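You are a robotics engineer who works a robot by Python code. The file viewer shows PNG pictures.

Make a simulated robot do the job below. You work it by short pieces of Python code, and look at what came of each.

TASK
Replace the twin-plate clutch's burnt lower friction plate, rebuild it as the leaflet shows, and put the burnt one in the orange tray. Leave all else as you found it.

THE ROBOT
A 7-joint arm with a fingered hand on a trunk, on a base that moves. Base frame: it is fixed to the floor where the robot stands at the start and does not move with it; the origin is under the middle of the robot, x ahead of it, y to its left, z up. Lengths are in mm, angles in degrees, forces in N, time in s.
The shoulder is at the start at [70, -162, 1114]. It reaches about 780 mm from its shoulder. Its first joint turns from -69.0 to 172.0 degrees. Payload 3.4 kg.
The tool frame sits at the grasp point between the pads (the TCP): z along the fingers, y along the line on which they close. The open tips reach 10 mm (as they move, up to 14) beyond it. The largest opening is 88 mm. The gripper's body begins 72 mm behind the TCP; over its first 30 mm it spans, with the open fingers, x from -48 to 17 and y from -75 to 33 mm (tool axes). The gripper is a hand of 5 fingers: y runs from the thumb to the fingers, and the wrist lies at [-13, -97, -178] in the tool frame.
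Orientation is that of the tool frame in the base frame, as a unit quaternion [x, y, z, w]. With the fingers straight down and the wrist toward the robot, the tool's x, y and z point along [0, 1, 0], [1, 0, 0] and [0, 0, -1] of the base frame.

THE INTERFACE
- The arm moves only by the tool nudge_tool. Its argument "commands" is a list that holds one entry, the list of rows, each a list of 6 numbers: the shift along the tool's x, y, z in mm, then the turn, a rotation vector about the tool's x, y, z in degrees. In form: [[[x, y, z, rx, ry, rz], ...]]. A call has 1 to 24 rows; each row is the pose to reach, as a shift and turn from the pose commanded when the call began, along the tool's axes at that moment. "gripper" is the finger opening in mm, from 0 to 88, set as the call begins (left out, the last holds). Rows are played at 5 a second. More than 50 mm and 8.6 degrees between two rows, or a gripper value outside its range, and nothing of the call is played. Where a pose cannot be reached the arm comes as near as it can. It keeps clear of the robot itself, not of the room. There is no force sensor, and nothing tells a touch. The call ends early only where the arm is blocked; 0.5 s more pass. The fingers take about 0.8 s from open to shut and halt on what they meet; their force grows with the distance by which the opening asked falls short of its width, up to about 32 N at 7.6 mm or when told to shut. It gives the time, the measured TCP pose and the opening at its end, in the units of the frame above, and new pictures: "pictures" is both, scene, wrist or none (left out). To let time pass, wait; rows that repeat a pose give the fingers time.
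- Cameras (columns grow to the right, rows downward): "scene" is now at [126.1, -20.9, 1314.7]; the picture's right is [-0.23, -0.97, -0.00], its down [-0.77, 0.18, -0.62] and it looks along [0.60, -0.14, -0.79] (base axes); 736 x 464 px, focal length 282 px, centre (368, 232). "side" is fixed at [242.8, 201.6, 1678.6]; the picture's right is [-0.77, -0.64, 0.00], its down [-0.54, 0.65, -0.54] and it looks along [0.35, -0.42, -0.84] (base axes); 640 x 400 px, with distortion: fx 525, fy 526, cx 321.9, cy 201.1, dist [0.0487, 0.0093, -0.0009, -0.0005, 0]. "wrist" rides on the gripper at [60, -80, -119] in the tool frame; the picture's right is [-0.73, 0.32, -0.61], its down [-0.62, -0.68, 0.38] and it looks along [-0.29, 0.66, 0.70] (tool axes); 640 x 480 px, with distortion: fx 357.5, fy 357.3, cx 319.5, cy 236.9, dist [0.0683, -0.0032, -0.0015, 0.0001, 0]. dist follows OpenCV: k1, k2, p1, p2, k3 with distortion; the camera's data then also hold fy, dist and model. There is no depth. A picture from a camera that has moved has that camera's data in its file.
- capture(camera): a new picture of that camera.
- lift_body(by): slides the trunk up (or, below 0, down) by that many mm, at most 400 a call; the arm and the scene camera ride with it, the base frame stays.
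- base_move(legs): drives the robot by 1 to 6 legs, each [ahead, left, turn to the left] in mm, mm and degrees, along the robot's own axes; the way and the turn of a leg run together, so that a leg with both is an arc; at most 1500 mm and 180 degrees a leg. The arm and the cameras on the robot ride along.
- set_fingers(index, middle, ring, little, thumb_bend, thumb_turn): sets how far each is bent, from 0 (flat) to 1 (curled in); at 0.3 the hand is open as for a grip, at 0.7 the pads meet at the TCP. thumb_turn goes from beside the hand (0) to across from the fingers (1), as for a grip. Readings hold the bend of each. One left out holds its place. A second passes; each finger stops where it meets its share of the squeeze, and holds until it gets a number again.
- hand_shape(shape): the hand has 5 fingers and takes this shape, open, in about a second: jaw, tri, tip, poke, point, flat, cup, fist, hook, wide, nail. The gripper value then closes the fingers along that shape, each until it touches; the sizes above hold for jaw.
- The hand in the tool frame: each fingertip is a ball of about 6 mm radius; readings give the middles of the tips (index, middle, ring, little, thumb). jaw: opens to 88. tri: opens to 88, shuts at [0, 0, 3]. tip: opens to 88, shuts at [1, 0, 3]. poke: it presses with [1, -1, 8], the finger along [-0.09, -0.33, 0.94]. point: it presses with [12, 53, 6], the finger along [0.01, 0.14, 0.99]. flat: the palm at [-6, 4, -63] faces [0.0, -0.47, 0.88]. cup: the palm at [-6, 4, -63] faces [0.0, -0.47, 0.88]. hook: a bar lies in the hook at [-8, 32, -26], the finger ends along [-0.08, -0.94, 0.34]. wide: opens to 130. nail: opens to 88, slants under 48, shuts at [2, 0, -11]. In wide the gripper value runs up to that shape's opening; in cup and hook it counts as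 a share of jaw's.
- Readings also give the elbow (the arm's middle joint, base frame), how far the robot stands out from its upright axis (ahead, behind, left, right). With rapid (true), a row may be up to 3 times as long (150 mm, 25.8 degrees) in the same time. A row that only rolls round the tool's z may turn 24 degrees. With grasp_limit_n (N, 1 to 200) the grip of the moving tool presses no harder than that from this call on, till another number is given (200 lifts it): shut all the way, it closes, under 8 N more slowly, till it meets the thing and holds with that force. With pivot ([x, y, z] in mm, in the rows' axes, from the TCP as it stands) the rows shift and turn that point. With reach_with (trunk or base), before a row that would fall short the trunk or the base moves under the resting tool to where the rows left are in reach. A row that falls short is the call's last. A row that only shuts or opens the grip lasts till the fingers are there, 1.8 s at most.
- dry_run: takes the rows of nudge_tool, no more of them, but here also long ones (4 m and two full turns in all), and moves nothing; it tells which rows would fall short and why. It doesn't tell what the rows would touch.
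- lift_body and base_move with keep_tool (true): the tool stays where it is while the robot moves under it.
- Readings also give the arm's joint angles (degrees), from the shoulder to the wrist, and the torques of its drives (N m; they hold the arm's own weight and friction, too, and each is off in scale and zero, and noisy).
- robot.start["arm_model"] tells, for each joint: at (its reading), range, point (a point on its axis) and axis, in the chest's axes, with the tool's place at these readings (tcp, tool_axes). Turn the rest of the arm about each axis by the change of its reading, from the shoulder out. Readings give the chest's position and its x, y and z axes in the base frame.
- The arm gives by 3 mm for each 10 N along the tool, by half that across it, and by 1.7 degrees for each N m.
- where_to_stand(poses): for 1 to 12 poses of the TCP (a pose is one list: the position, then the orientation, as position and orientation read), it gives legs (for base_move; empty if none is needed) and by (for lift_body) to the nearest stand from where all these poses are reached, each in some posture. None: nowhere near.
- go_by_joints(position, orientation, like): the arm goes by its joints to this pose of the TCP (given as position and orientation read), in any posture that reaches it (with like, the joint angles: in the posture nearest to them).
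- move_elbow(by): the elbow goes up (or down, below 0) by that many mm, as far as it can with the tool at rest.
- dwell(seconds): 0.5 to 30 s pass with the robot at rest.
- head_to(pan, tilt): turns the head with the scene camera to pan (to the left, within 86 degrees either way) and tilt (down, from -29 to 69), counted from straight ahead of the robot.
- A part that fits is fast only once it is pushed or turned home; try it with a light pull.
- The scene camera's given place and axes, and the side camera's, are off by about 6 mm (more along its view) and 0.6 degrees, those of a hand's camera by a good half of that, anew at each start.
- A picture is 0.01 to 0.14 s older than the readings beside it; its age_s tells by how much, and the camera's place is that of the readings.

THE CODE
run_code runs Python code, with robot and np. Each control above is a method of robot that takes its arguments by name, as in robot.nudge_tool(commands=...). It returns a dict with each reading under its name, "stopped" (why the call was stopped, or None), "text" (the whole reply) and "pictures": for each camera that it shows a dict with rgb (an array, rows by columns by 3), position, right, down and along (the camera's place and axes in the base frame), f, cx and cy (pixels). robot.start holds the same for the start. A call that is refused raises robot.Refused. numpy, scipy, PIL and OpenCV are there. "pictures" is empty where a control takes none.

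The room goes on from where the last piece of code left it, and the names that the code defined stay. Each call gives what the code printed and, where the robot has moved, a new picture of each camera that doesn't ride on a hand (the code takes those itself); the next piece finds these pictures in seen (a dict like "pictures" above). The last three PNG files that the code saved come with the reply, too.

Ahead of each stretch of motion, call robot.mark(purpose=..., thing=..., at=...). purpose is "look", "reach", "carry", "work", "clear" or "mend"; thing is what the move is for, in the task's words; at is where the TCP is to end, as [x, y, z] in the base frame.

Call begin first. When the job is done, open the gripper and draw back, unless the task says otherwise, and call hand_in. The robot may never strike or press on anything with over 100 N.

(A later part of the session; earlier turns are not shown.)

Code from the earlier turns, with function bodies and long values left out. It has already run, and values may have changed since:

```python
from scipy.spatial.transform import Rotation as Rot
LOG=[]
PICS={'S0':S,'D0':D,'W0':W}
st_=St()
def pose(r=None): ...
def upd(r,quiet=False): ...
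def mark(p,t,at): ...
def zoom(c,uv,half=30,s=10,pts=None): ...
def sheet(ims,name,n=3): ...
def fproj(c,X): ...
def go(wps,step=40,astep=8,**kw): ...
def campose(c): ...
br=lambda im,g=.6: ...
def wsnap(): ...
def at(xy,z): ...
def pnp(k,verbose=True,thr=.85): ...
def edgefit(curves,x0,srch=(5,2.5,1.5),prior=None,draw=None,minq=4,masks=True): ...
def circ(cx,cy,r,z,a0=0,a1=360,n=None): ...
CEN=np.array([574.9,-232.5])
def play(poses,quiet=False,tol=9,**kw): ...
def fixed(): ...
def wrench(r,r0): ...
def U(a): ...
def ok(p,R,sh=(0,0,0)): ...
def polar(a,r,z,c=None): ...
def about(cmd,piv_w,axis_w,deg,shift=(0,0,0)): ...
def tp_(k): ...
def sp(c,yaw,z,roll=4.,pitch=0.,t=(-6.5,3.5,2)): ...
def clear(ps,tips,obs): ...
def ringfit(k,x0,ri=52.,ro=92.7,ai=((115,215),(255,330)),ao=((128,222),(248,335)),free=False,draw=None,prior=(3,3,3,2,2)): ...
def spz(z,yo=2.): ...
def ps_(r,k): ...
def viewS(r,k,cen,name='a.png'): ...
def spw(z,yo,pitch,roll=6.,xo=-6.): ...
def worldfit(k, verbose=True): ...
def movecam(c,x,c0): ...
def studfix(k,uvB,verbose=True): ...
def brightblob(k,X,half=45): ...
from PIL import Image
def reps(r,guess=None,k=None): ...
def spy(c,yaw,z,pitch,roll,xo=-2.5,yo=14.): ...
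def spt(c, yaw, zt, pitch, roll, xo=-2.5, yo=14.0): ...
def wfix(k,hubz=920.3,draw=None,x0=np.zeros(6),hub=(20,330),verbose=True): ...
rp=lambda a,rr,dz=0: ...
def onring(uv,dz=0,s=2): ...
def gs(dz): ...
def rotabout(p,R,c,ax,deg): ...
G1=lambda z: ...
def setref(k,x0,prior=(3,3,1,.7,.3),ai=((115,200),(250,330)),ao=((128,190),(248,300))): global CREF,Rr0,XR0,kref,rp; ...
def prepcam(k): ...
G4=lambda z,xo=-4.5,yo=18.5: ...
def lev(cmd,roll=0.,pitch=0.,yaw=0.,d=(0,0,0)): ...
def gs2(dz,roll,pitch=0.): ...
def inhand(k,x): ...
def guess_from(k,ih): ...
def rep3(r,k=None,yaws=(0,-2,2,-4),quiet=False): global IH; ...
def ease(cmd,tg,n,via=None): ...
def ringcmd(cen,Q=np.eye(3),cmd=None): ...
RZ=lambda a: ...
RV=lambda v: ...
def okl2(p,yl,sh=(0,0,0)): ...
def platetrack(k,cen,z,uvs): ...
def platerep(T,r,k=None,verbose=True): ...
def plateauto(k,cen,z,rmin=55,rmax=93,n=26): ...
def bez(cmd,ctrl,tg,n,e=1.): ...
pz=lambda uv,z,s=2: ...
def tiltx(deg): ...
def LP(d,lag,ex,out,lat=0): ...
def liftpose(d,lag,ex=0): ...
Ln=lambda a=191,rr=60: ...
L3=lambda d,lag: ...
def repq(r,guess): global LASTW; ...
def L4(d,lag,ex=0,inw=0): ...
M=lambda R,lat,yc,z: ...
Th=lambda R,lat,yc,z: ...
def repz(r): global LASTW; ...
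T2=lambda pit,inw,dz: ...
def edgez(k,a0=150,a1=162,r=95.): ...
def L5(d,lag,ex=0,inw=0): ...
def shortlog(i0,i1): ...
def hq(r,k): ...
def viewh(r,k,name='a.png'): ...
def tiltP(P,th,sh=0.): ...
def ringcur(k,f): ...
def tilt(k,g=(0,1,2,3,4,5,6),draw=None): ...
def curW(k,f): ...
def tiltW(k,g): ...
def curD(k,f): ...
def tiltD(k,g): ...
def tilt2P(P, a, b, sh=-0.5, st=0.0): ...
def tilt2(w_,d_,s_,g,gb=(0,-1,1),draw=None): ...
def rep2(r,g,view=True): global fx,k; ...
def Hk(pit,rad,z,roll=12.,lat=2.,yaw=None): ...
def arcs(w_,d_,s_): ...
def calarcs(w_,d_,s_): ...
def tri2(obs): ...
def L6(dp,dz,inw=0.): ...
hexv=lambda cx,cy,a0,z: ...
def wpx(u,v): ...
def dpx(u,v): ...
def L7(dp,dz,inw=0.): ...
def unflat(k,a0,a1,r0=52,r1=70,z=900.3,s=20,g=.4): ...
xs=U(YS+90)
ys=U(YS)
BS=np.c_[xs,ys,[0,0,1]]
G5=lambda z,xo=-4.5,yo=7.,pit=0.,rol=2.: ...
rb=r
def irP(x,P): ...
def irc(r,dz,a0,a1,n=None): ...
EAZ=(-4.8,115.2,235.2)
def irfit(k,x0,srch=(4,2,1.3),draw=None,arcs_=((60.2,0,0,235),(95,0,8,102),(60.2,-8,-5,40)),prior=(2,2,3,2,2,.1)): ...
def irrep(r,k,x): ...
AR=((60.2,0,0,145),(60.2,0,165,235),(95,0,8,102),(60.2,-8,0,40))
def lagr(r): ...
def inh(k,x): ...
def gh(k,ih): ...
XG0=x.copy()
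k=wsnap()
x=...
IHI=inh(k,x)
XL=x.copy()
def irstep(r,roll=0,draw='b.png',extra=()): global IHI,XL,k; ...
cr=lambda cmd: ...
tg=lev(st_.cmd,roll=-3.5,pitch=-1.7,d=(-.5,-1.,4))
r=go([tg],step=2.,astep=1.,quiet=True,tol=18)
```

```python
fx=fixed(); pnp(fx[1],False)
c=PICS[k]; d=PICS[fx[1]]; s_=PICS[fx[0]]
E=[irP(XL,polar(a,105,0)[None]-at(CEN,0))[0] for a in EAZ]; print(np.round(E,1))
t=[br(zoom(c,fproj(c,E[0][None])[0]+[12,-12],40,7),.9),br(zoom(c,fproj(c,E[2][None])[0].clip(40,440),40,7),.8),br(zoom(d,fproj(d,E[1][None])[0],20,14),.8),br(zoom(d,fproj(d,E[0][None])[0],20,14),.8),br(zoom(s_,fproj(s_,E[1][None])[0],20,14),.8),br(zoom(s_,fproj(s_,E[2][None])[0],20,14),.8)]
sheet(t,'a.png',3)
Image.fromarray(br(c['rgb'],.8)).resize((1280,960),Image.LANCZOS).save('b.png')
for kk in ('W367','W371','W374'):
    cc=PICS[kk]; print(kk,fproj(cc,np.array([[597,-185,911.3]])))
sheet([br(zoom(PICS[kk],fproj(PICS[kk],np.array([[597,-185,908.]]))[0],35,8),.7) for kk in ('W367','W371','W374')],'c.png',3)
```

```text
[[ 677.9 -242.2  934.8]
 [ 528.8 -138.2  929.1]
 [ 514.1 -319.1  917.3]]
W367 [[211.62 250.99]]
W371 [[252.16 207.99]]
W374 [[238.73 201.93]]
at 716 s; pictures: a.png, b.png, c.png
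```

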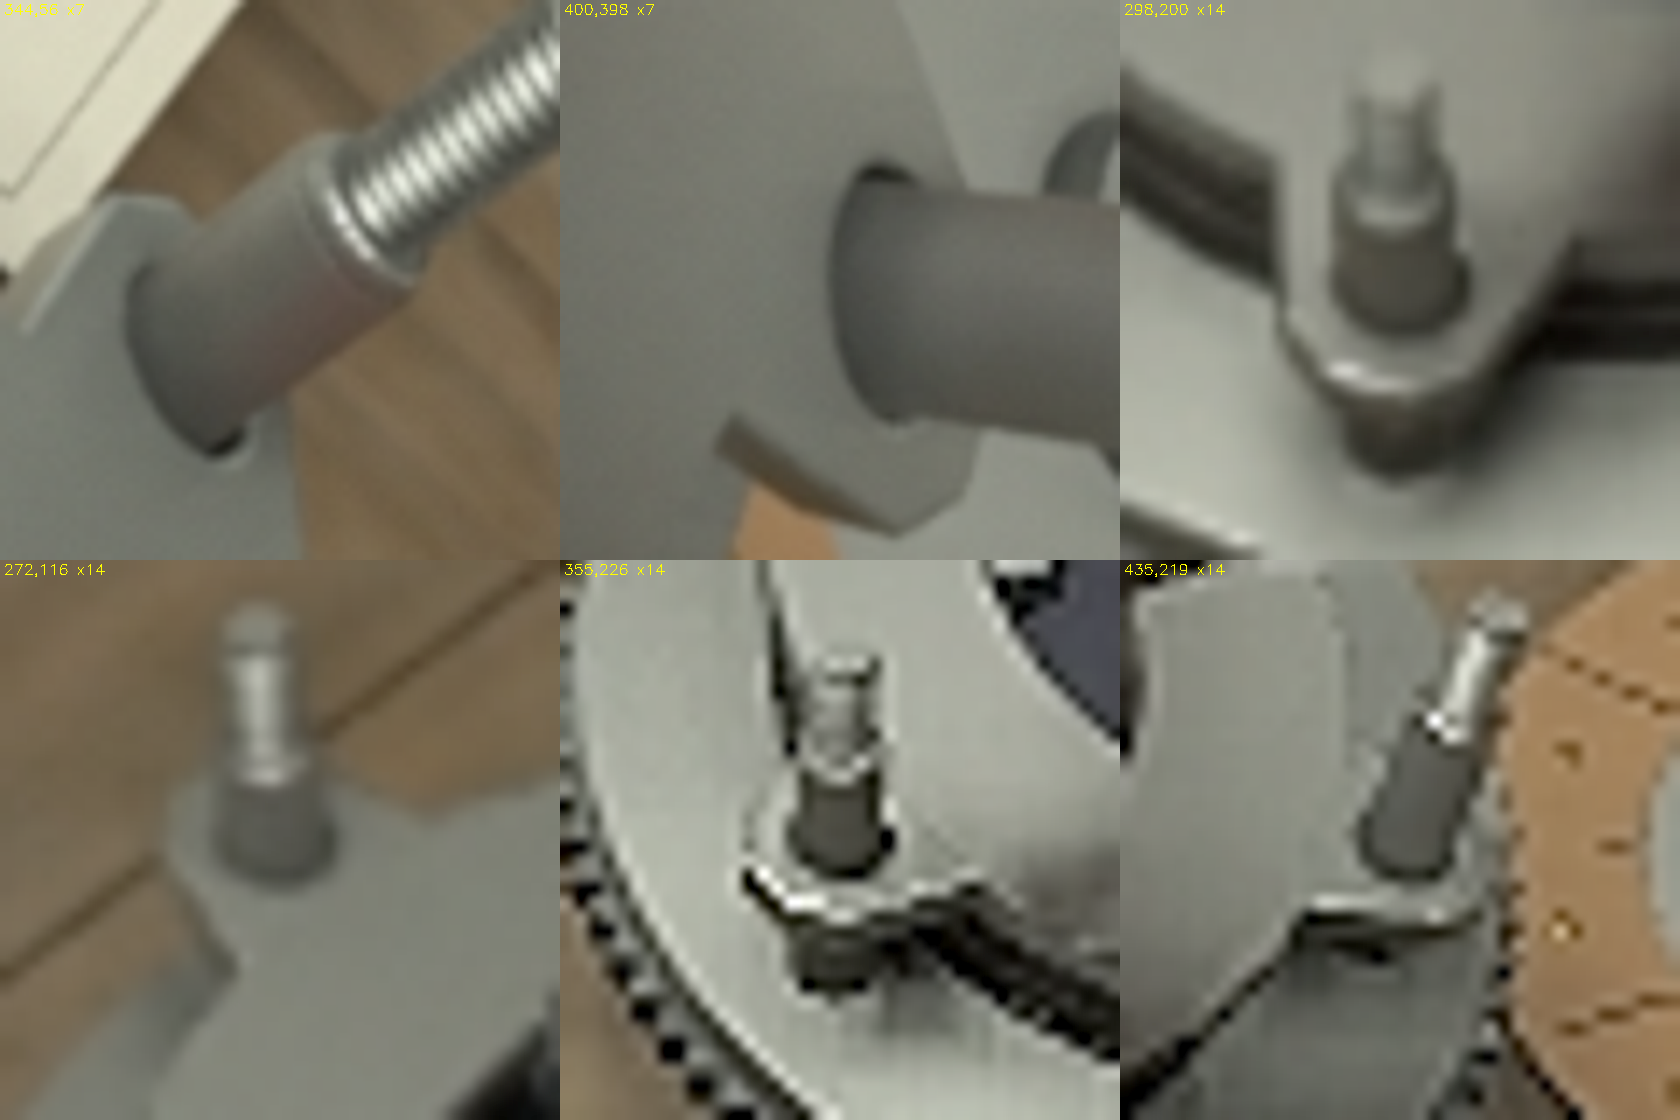

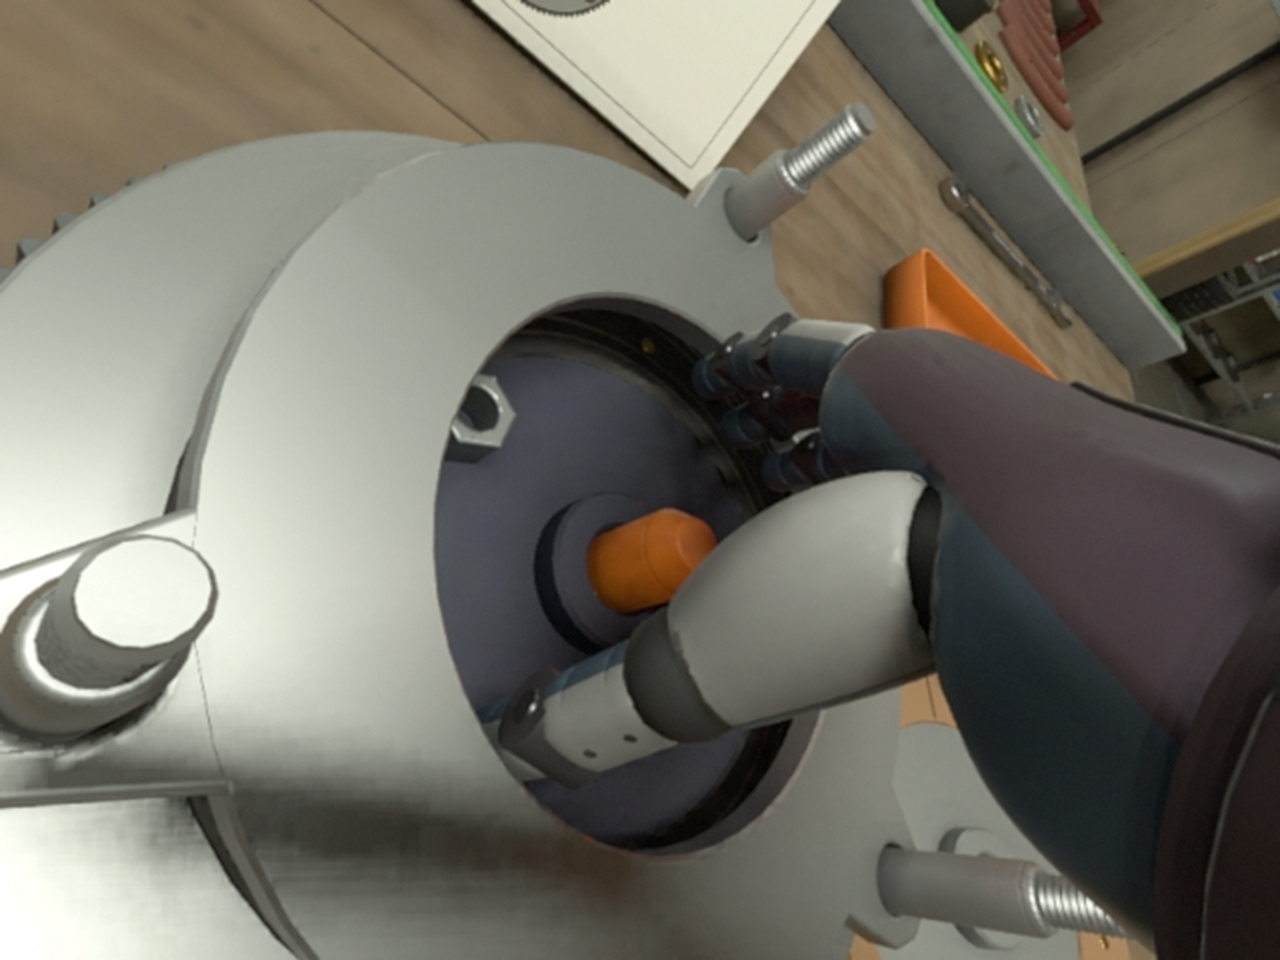

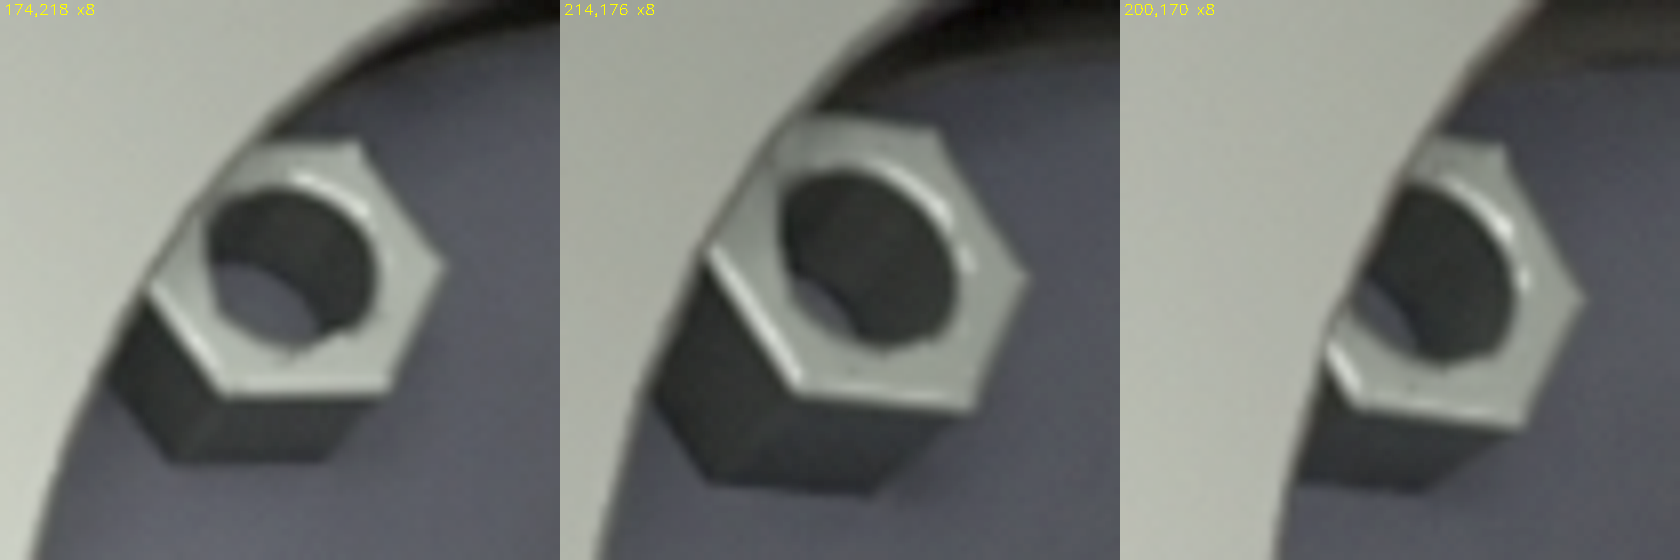

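```python
tg=lev(st_.cmd,roll=0,pitch=-.8,d=(-.5,-1.,15))
r=go([tg],step=2.5,astep=1.,quiet=True,tol=18); irstep(r)
```

```text
!! time: 717.4
position: [556.4, -228.8, 923.4]
orientation: [0.825, 0.564, -0.049, 0.004]
finger_gap: 90.8
shape: fingers
bend: [0.11, 0.14, 0.18, 0.01, 0.34, 0.82]
fingertips: [[12.3, 71.1, -11.0], [-7.2, 72.7, -4.2], [-26.6, 65.3, -6.5], [-44.8, 62.7, -31.3], [20.1, -32.9, 4.3]]
joint angles: [92.4, 48.9, -117.9, 115.1, 43.7, -73.9, 100.5]
joint torques: [24.72, -1.04, 10.71, -3.31, -4.05, -0.37, 1.03]
elbow: [357.5, -400.8, 1219.7]
joints allow a turn about the tool's z of: [80.0, -50.0]
trunk travel left (down, up): [-713.0, 227.0]
robot x, y, heading: [61.3, -21.5, -0.2]
stands out: [571.0, 261.0, 261.0, 453.0]
chest position: [67.9, -25.6, 1224.4]
chest axes: [[1.0, 0.0005, -0.0022], [-0.0005, 1.0, 0.0032], [0.0022, -0.0032, 1.0]]
head pan, tilt: [-13.2, 52.0]
Traceback (most recent call last):
  File "code398", line 2, in <module>
    r=go([tg],step=2.5,astep=1.,quiet=True,tol=18); irstep(r)
  File "code14", line 30, in go
    def go(wps,step=40,astep=8,**kw): return play(interp(*st_.cmd,wps,step,astep),**kw)
                                             ~~~~^^^^^^^^^^^^^^^^^^^^^^^^^^^^^^^^^^^^^^
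  File "code58", line 9, in play
    if r['stopped'] or np.linalg.norm(e)>tol: print('!!',r['text']); raise RuntimeError('stopped/short')
                                                                     ^^^^^^^^^^^^^^^^^^^^^^^^^^^^^^^^^^^
RuntimeError: stopped/short
at 717 s; pictures: scene, side
```

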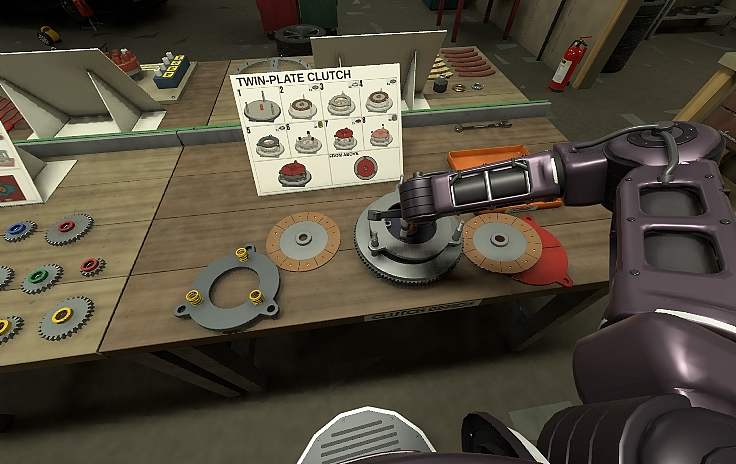

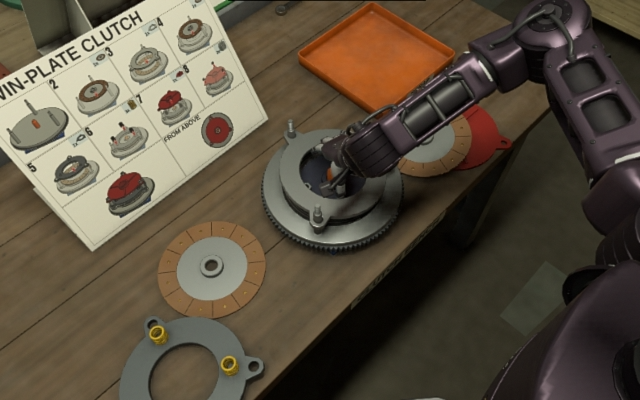

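```python
r=st_.r; irstep(r); print(np.round(wrench(r,rb)[0],2), st_.cmd[0])
for L in LOG[-7:]:
    w=wrench(L,rb)[0]; print(L['time'],np.round(w[:3]@BS,1),np.round(w[3:]@BS,2),L['position'])
```

```text
W375 n 27 med 0.30 sg [0.49 0.5  0.64] tcp [ 556.34 -228.49  923.1 ] -cmd [ -7.14  -2.28 -19.42] rot [-0.77  1.16  0.56]
W375 lag [ 3.7  6.5 19.4] F [ 5.5 10.5 27.5] | i,m,r,t x [ 11.   -9.  -28.3  16.5] y [ 53.   54.5  47.5 -51.7] z [929.6 924.3 928.6 918.7] t 717.4
    tips [[12.3, 71.1, -11.0], [-7.2, 72.7, -4.2], [-26.6, 65.3, -6.5], [20.1, -32.9, 4.3]] [0.11, 0.14, 0.18, 0.01, 0.34, 0.82]
    lag by readings [ 5.1  5.6 19.1] [ 0.78 -1.2   0.64]
    56:0.28 26:0.11 21:0.35 15:0.31
    ring [ 575.1  -233.49  928.18    4.13   -4.86   -0.01] +x high 5.6 fingers high 2.9 | above bottom [ 5.6  2.2  8.8 -0.4] rho [53.3 54.1 54.2 55.5] az [ -9.7 -31.6 -52.7 141.1]
    centre in tool [ 1.7 19.  -6.2] normal in tool [-10.4  -5.8]
[11.78  1.13 27.47  0.07  0.12 -0.75] [ 563.48 -226.21  942.52]
709.0 [ 1.2 -2.2 -3.4] [-0.51 -0.07 -0.2 ] [568.2, -224.9, 906.6]
709.8 [ 0.2 -1.  -5.5] [-0.02  0.39  0.19] [567.8, -224.7, 907.4]
711.1 [ 1.2  1.2 -7. ] [-1.    0.82 -0.43] [565.2, -224.1, 906.7]
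712.8 [0.8 2.9 9.4] [-1.02  0.43 -0.22] [564.2, -226.2, 906.8]
714.3 [ 0.3  0.4 14.4] [-0.63  0.24 -0.25] [562.4, -226.8, 914.6]
715.6 [ 1.7  2.6 11.1] [-0.74  0.54 -0.6 ] [560.1, -226.6, 920.3]
717.4 [ 5.5 10.5 27.5] [ 0.14  0.02 -0.75] [556.4, -228.8, 923.4]
at 717 s; pictures: b.png
```

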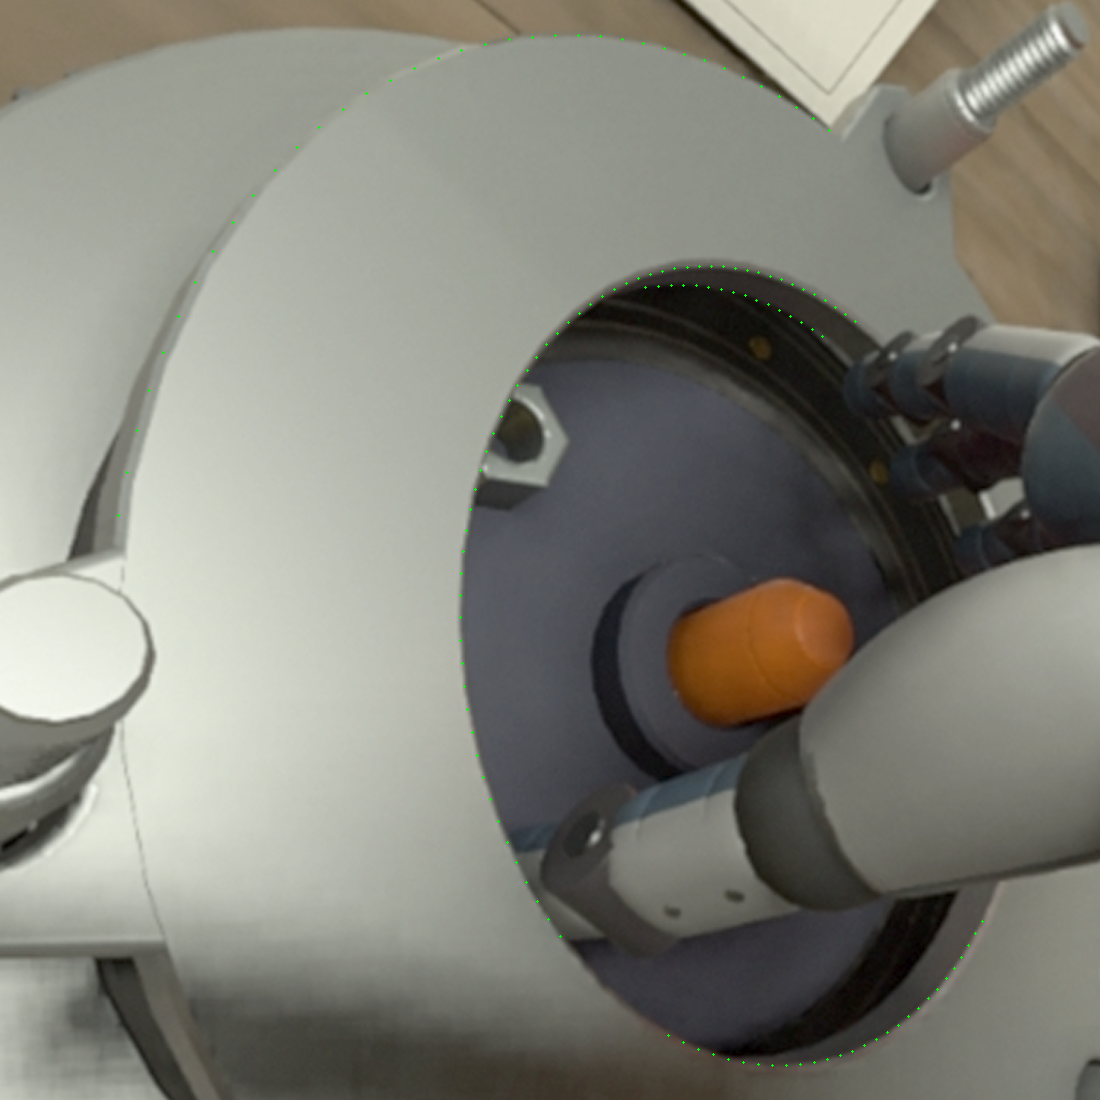

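```python
tg=(np.array([562.,-227.3,925.5]),st_.cmd[1])
mark('mend','intermediate ring',tg[0])
r=go([tg],step=3.5,quiet=True,tol=18); irstep(r)
```

```text
W376 n 25 med 0.36 sg [0.5  0.52 0.64] tcp [ 555.79 -228.05  923.06] -cmd [-6.21 -0.75 -2.44] rot [-0.47  0.51  0.57]
W376 lag [1.9 6.2 2.4] F [ 6.2  9.5 -0.3] | i,m,r,t x [ 11.1  -8.9 -28.1  16.7] y [ 52.3  53.9  46.8 -52.3] z [930.2 924.9 928.9 918.6] t 718.6
    tips [[12.3, 71.1, -11.0], [-7.2, 72.7, -4.2], [-26.6, 65.3, -6.5], [20.1, -32.9, 4.3]] [0.11, 0.14, 0.18, 0.01, 0.34, 0.82]
    lag by readings [3.5 4.5 2.5] [ 0.43 -0.47  0.64]
    54:0.30 26:0.12 21:0.46 14:0.35
    ring [ 574.57 -233.08  928.21    4.     -4.96   -0.01] +x high 5.6 fingers high 3.1 | above bottom [ 6.1  2.6  8.9 -0.4] rho [53.3 54.2 54.2 55.5] az [ -9.6 -31.5 -52.8 141.1]
    centre in tool [ 1.7 19.1 -6.1] normal in tool [-9.8 -5.4]
at 719 s; pictures: scene, side, b.png
```

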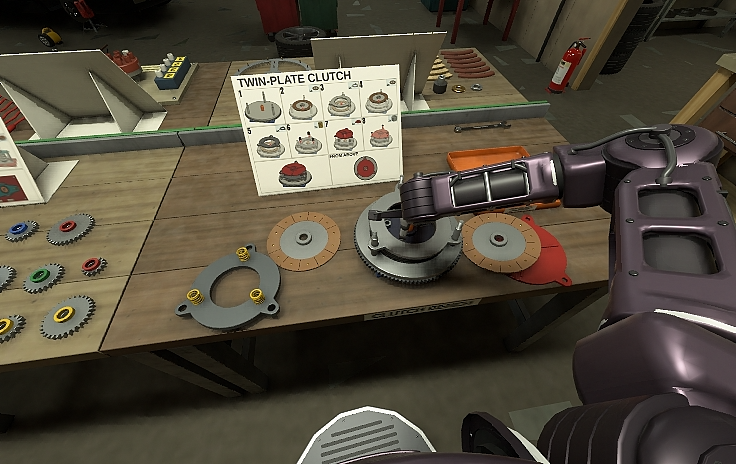

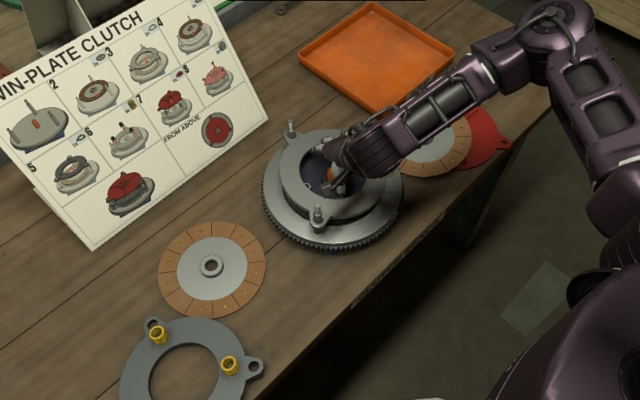

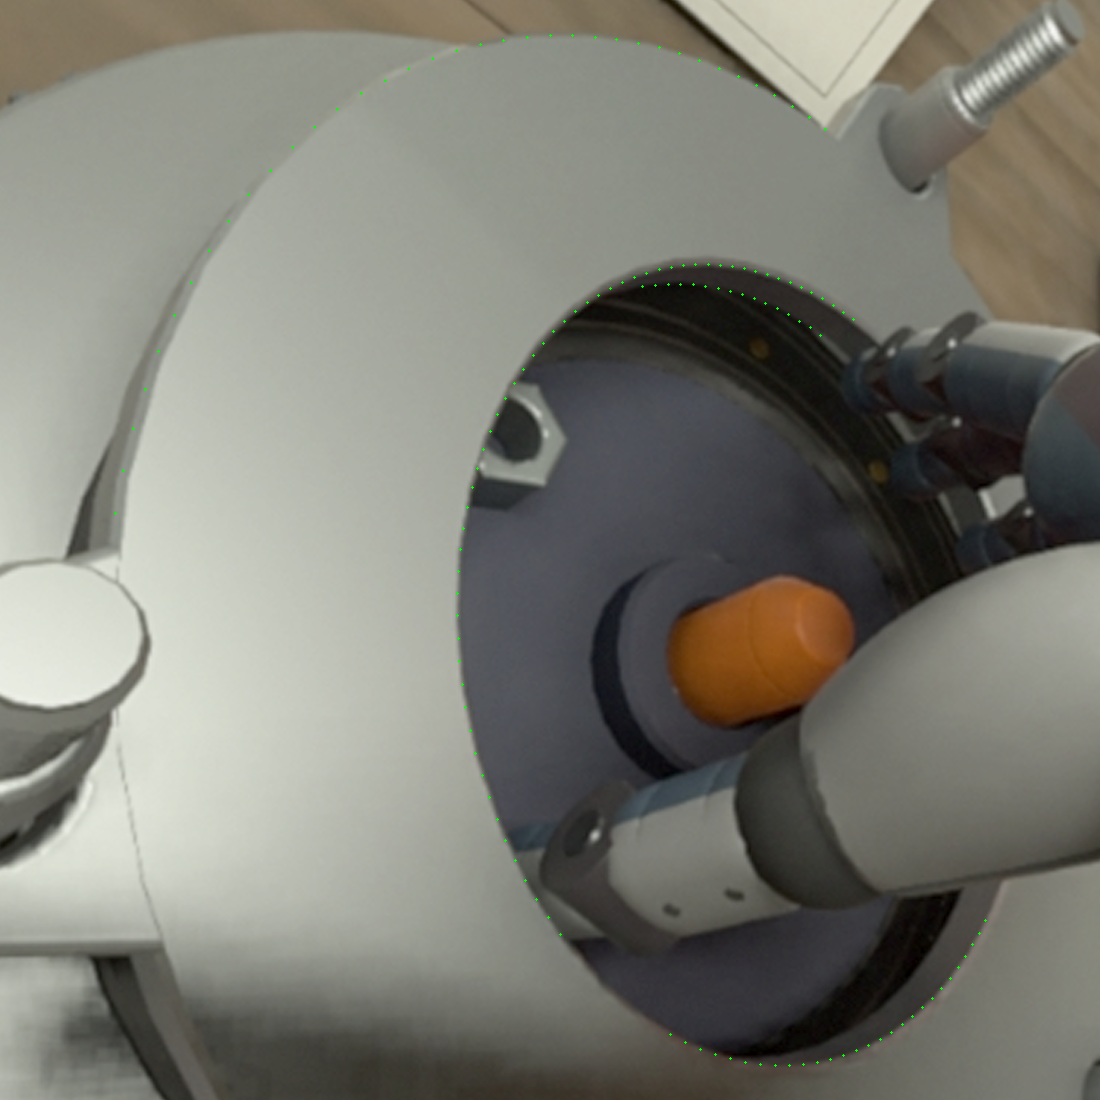

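```python
tg=(st_.cmd[0]+BS@[-1,-1.5,4],st_.cmd[1])
r=play([tg],quiet=True,tol=18)
r=upd(robot.set_fingers(middle=.235,ring=.27),True); irstep(r)
```

```text
W377 n 26 med 0.32 sg [0.5  0.51 0.64] tcp [ 559.83 -231.66  922.07] -cmd [-0.41 -3.99 -7.43] rot [-0.79 -0.16  0.89]
W377 lag [ 2.8 -0.4  7.4] F [ 9.  -3.3  8.1] | i,m,r,t x [  0.8 -13.3 -25.9  20.7] y [ 54.7  43.1  36.3 -50.9] z [930.2 918.2 921.6 919.2] t 720.1
    tips [[3.4, 68.5, -10.3], [-9.5, 57.0, 3.0], [-22.1, 49.9, 0.8], [26.0, -36.5, 1.9]] [0.16, 0.25, 0.3, 0.01, 0.33, 0.83]
    lag by readings [ 3.3 -2.1  8.2] [-0.45 -0.79  0.93]
    56:0.28 26:0.10 25:0.33 15:0.26
    ring [ 574.47 -232.53  928.36    4.26   -4.73   -0.01] +x high 5.7 fingers high 2.8 | above bottom [ 7.1 -2.8  2.1 -0.7] rho [54.8 45.  44.8 55. ] az [-21.3 -40.8 -58.5 137. ]
    centre in tool [ 3.9 13.8 -7. ] normal in tool [-10.   -4.4]
at 720 s; pictures: scene, side, b.png
```

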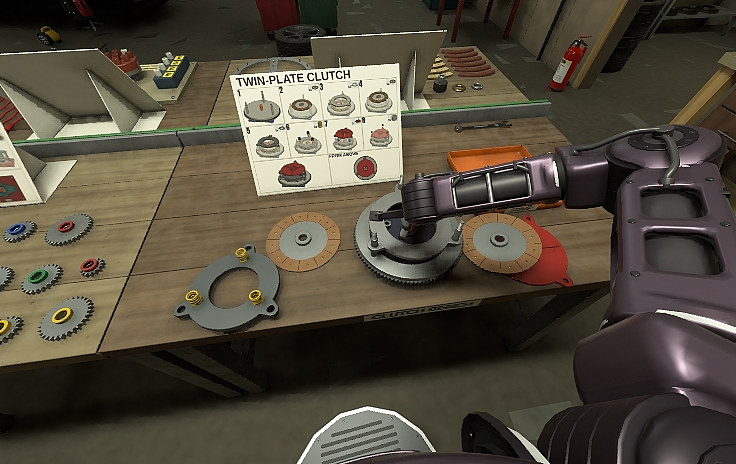

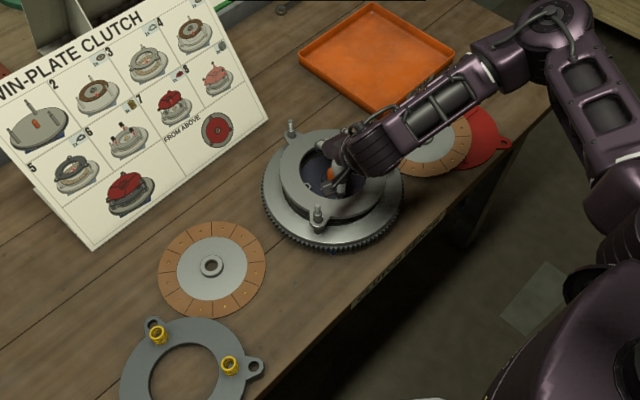

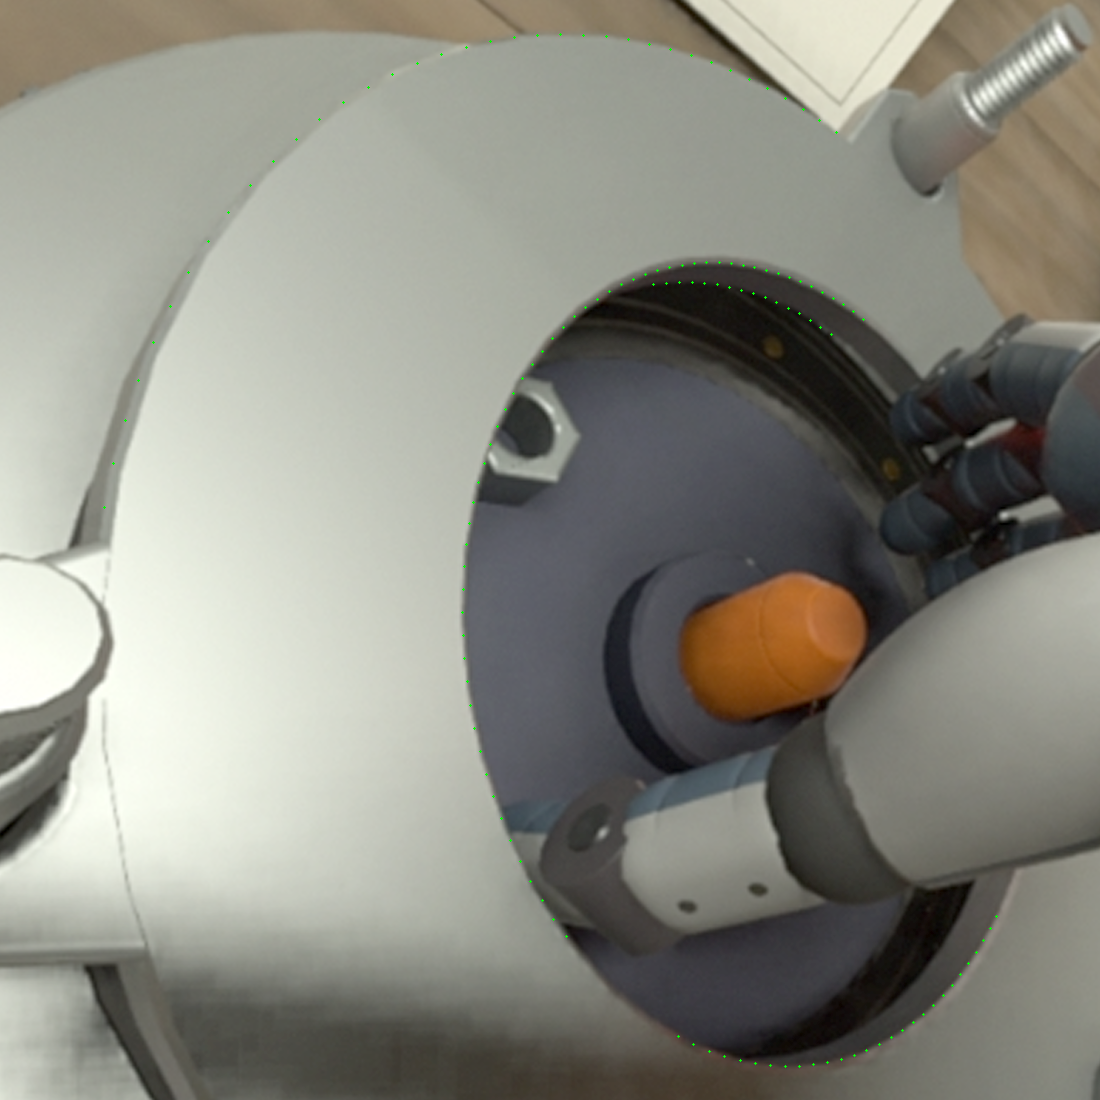

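```python
FP={'i':np.array([[5.3,53,-.2],[5.5,57,-1.2],[6.4,60.8,-3],[7,64,-5],[7,68,-9],[7,71,-11],[8,76,-16]]),
    'm':np.array([[-9,50,3.5],[-9,57,2.6],[-9,61,1.3],[-9,64,0],[-9,67,-.9],[-9,69.6,-2.1],[-9,72.7,-4.2],[-9,80,-9]]),
    'r':np.array([[-23,46,1],[-23,50,.5],[-23.5,53,-.4],[-23.5,57.6,-2.3],[-24,61,-3.4],[-24,63.6,-5.2],[-24,65.3,-6.5],[-24,72,-11]])}
def land(pose_,x,rho=55.):
    p,R=pose_; Q=RV([x[3],x[4],0]); out={}
    for n,P in FP.items():
        L=(P@R.T+p-x[:3])@Q; rr=np.hypot(L[:,0],L[:,1])
        out[n]=np.round([np.interp(rho,rr,P[:,1]),np.interp(rho,rr,L[:,2])+8,np.interp(rho,rr,np.degrees(np.arctan2(L[:,1],L[:,0])))],1).tolist()
    return out
ft=np.array(st_.r['fingertips']); act=campose(PICS[k]); Ta=ft@act[1].T+act[0]; Tc=ft@st_.cmd[1].T+st_.cmd[0]
axc=Ta[0]-Ta[4]; axc/=np.linalg.norm(axc)
for D in (0,10,14,17,20,23,26):
    a=about(act,Ta[4],axc,D); cm=about(st_.cmd,Tc[4],axc,D)
    lit=a[0]+a[1]@ft[3]; Q=RV([XL[3],XL[4],0])
    print(D,land(a,XL),'little above top',np.round(((lit-XL[:3])@Q)[2],1),'x-axis z %.1f'%np.degrees(np.arcsin(a[1][2,0])),ok(*cm))
```

```text
0 {'i': [68.7, 5.7, -17.8], 'm': [67.5, 0.3, -35.9], 'r': [61.1, 5.8, -52.2]} little above top 28.6 x-axis z -4.4 .
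10 {'i': [68.7, 6.3, -17.6], 'm': [67.4, -2.0, -34.5], 'r': [61.0, 0.7, -51.5]} little above top 20.6 x-axis z 5.4 .
14 {'i': [68.7, 6.5, -17.6], 'm': [67.3, -2.9, -33.8], 'r': [61.0, -1.3, -50.9]} little above top 17.2 x-axis z 9.2 .
17 {'i': [68.7, 6.7, -17.5], 'm': [67.3, -3.5, -33.2], 'r': [61.0, -2.7, -50.4]} little above top 14.6 x-axis z 12.1 .
20 {'i': [68.7, 6.9, -17.5], 'm': [67.3, -4.1, -32.6], 'r': [61.1, -4.1, -49.8]} little above top 11.9 x-axis z 15.0 .
23 {'i': [68.7, 7.1, -17.5], 'm': [67.2, -4.6, -32.0], 'r': [61.2, -5.4, -49.1]} little above top 9.3 x-axis z 17.9 .
26 {'i': [68.7, 7.3, -17.5], 'm': [67.2, -5.2, -31.4], 'r': [61.3, -6.7, -48.4]} little above top 6.6 x-axis z 20.8 .
at 720 s; pictures: scene, side
```

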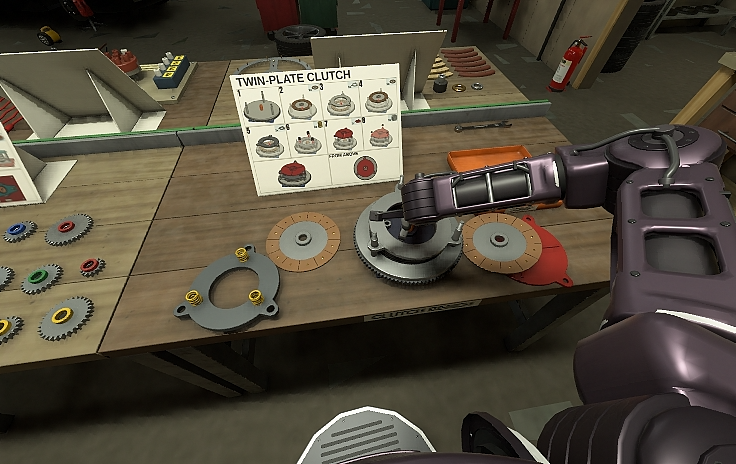

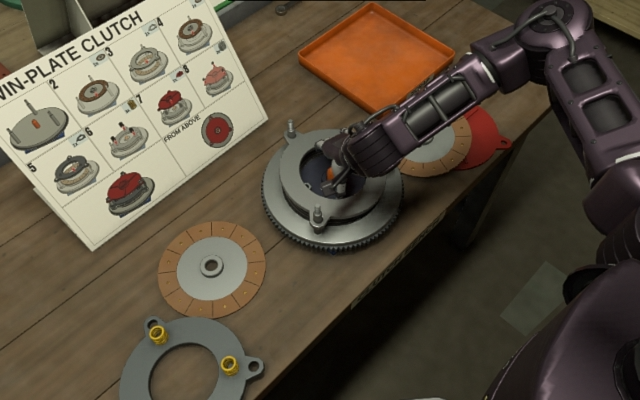

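```python
c0=st_.cmd
ps=[about(c0,Tc[4],axc,18*t,np.array([0,0,-2.])*min(1,2*t)) for t in np.linspace(0,1,9)[1:]]
r=play(ps,quiet=True,tol=18); irstep(r); print(land(campose(PICS[k]),XL))
```

```text
W378 n 37 med 0.38 sg [0.39 0.43 0.36] tcp [ 566.11 -231.07  916.18] -cmd [ 4.59 -4.35 -5.7 ] rot [-0.66 -0.4  -0.21]
W378 lag [ 1.2 -5.1  5.7] F [  0.1 -11.7   7.5] | i,m,r,t x [  5.3  -8.4 -21.4  22. ] y [ 71.6  49.1  42.3 -50.8] z [941.8 913.3 912.3 918.8] t 722.2
    tips [[9.6, 81.0, -20.8], [-9.5, 57.0, 3.0], [-22.1, 49.9, 0.8], [25.2, -41.6, 1.6]] [0.0, 0.25, 0.3, 0.01, 0.33, 0.8]
    lag by readings [ 2.6 -6.3  6.7] [-0.63 -0.55 -0.19]
    19:0.49 22:0.31 13:0.67 0
    ring [ 575.25 -233.02  927.4     4.     -4.06   -0.01] +x high 5.2 fingers high 2.3 | above bottom [19.1 -7.2 -6.7 -0.5] rho [71.5 48.6 46.8 56.1] az [-16.8 -33.6 -51.1 135.8]
    centre in tool [  3.8   9.7 -10.2] normal in tool [ 8.2 -0.2]
{'i': [64.6, 3.6, -16.2], 'm': [63.6, -4.3, -31.9], 'r': [58.2, -3.7, -48.4]}
at 722 s; pictures: scene, side, b.png
```

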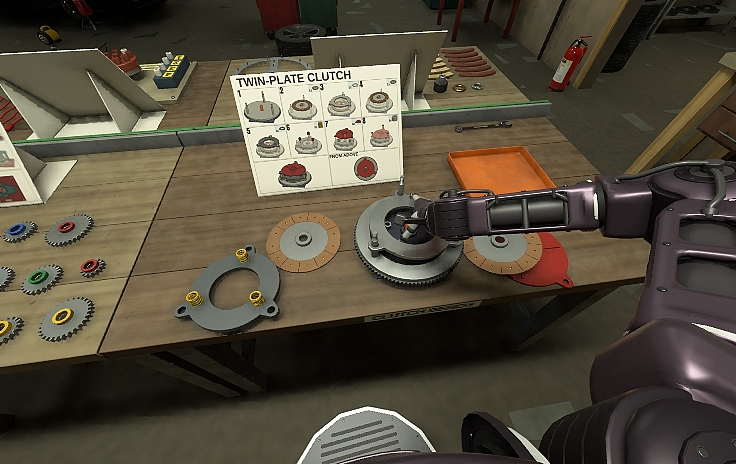

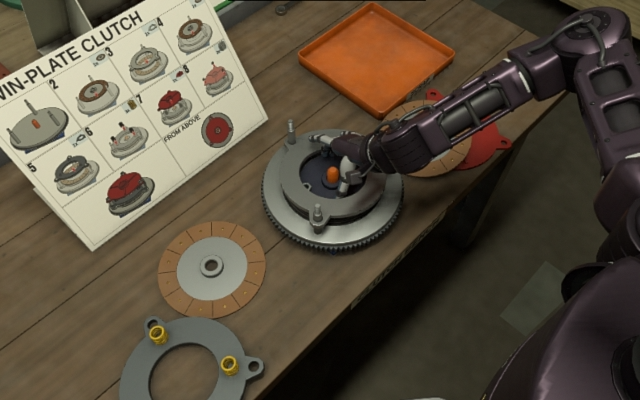

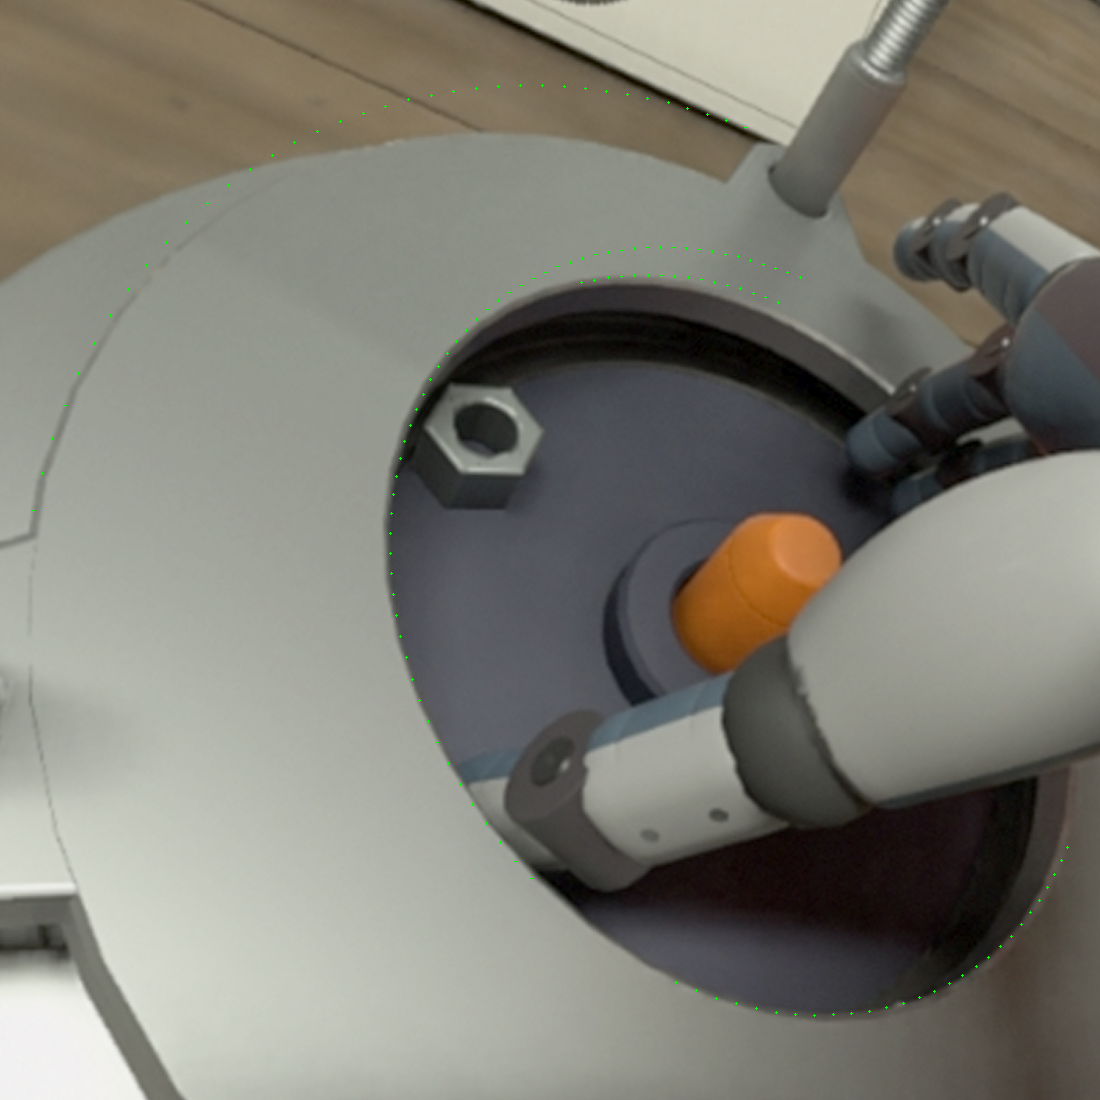

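```python
fx=fixed(); pnp(fx[1],False)
def irfit2(k,d,x0,srch=(4,2,1.3),draw=None,arcs_=AR,prior=(1,1,3,2,2,.1)):
    cur=[(k,lambda x,a=a:irP(x,irc(*a))) for a in arcs_]
    if d: cur+=[(d,lambda x,a=a:irP(x,irc(*a))) for a in ((60.2,0,30,200),(95,0,10,100),(95,0,130,220))]
    return edgefit(cur,x0,srch=srch,prior=list(prior),masks=False,minq=2.5,draw=draw)
def score(info): return sum(int(t.split(':')[0])*np.exp(-float(t.split(':')[1])/.5) for t in info.split() if ':' in t)
AR2=((60.2,0,-15,140),(60.2,0,170,260),(95,0,8,102),(60.2,-8,-15,50))
res=[]
for z0 in (916,919,922):
    for az,t in ((115,5),(135,5),(100,5),(135,3),(115,6.3),(150,5)):
        x,info=irfit2(k,fx[1],np.r_[CEN[0],CEN[1],z0,(-t*U(az+90))[:2],0],arcs_=AR2); res.append((score(info),x,info))
res.sort(key=lambda a:-a[0])
for s,x,info in res[:4]: print(round(s),np.round(x,2),info)
XL=res[0][1]; irrep(st_.r,k,XL); IHI=inh(k,XL)
irfit2(k,fx[1],XL,srch=(1.3,),arcs_=AR2,draw=('b.png',850),prior=[.01]*6)
B=irP(XL,circ(0,0,92,-8,0,345,24)); print(np.round(B[:,2],1)); print(land(campose(PICS[k]),XL))
```

```text
136 [ 575.4  -233.16  922.47    6.22    2.15    0.  ] 42:0.35 27:0.16 29:0.24 26:0.20 66:0.28 23:0.26 22:0.47
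124 [ 574.95 -232.8   922.48    5.87    1.77    0.  ] 58:0.30 29:0.37 25:0.31 26:0.21 62:0.52 23:0.20 20:0.34
123 [ 574.98 -232.8   922.46    5.86    1.77    0.  ] 58:0.30 31:0.38 25:0.26 26:0.20 62:0.52 23:0.21 19:0.45
123 [ 574.98 -232.81  922.46    5.85    1.77    0.  ] 58:0.30 31:0.38 25:0.27 26:0.20 62:0.52 23:0.22 19:0.45
    ring [ 575.4  -233.16  922.47    6.22    2.15    0.  ] +x high 5.0 fingers high -4.3 | above bottom [32.1  3.2  2.9 -1.5] rho [69.3 49.4 47.3 55.7] az [-16.  -32.5 -49.7 135.3]
[911.1 913.8 916.5 919.1 921.4 923.3 924.5 925.  924.9 924.  922.5 920.4 918.  915.3 912.5 909.9 907.6 905.8 904.6 904.  904.2 905.  906.5 908.6]
{'i': [65.0, 15.3, -15.4], 'm': [63.1, 6.6, -31.1], 'r': [58.0, 6.7, -47.5]}
at 722 s; pictures: b.png
```

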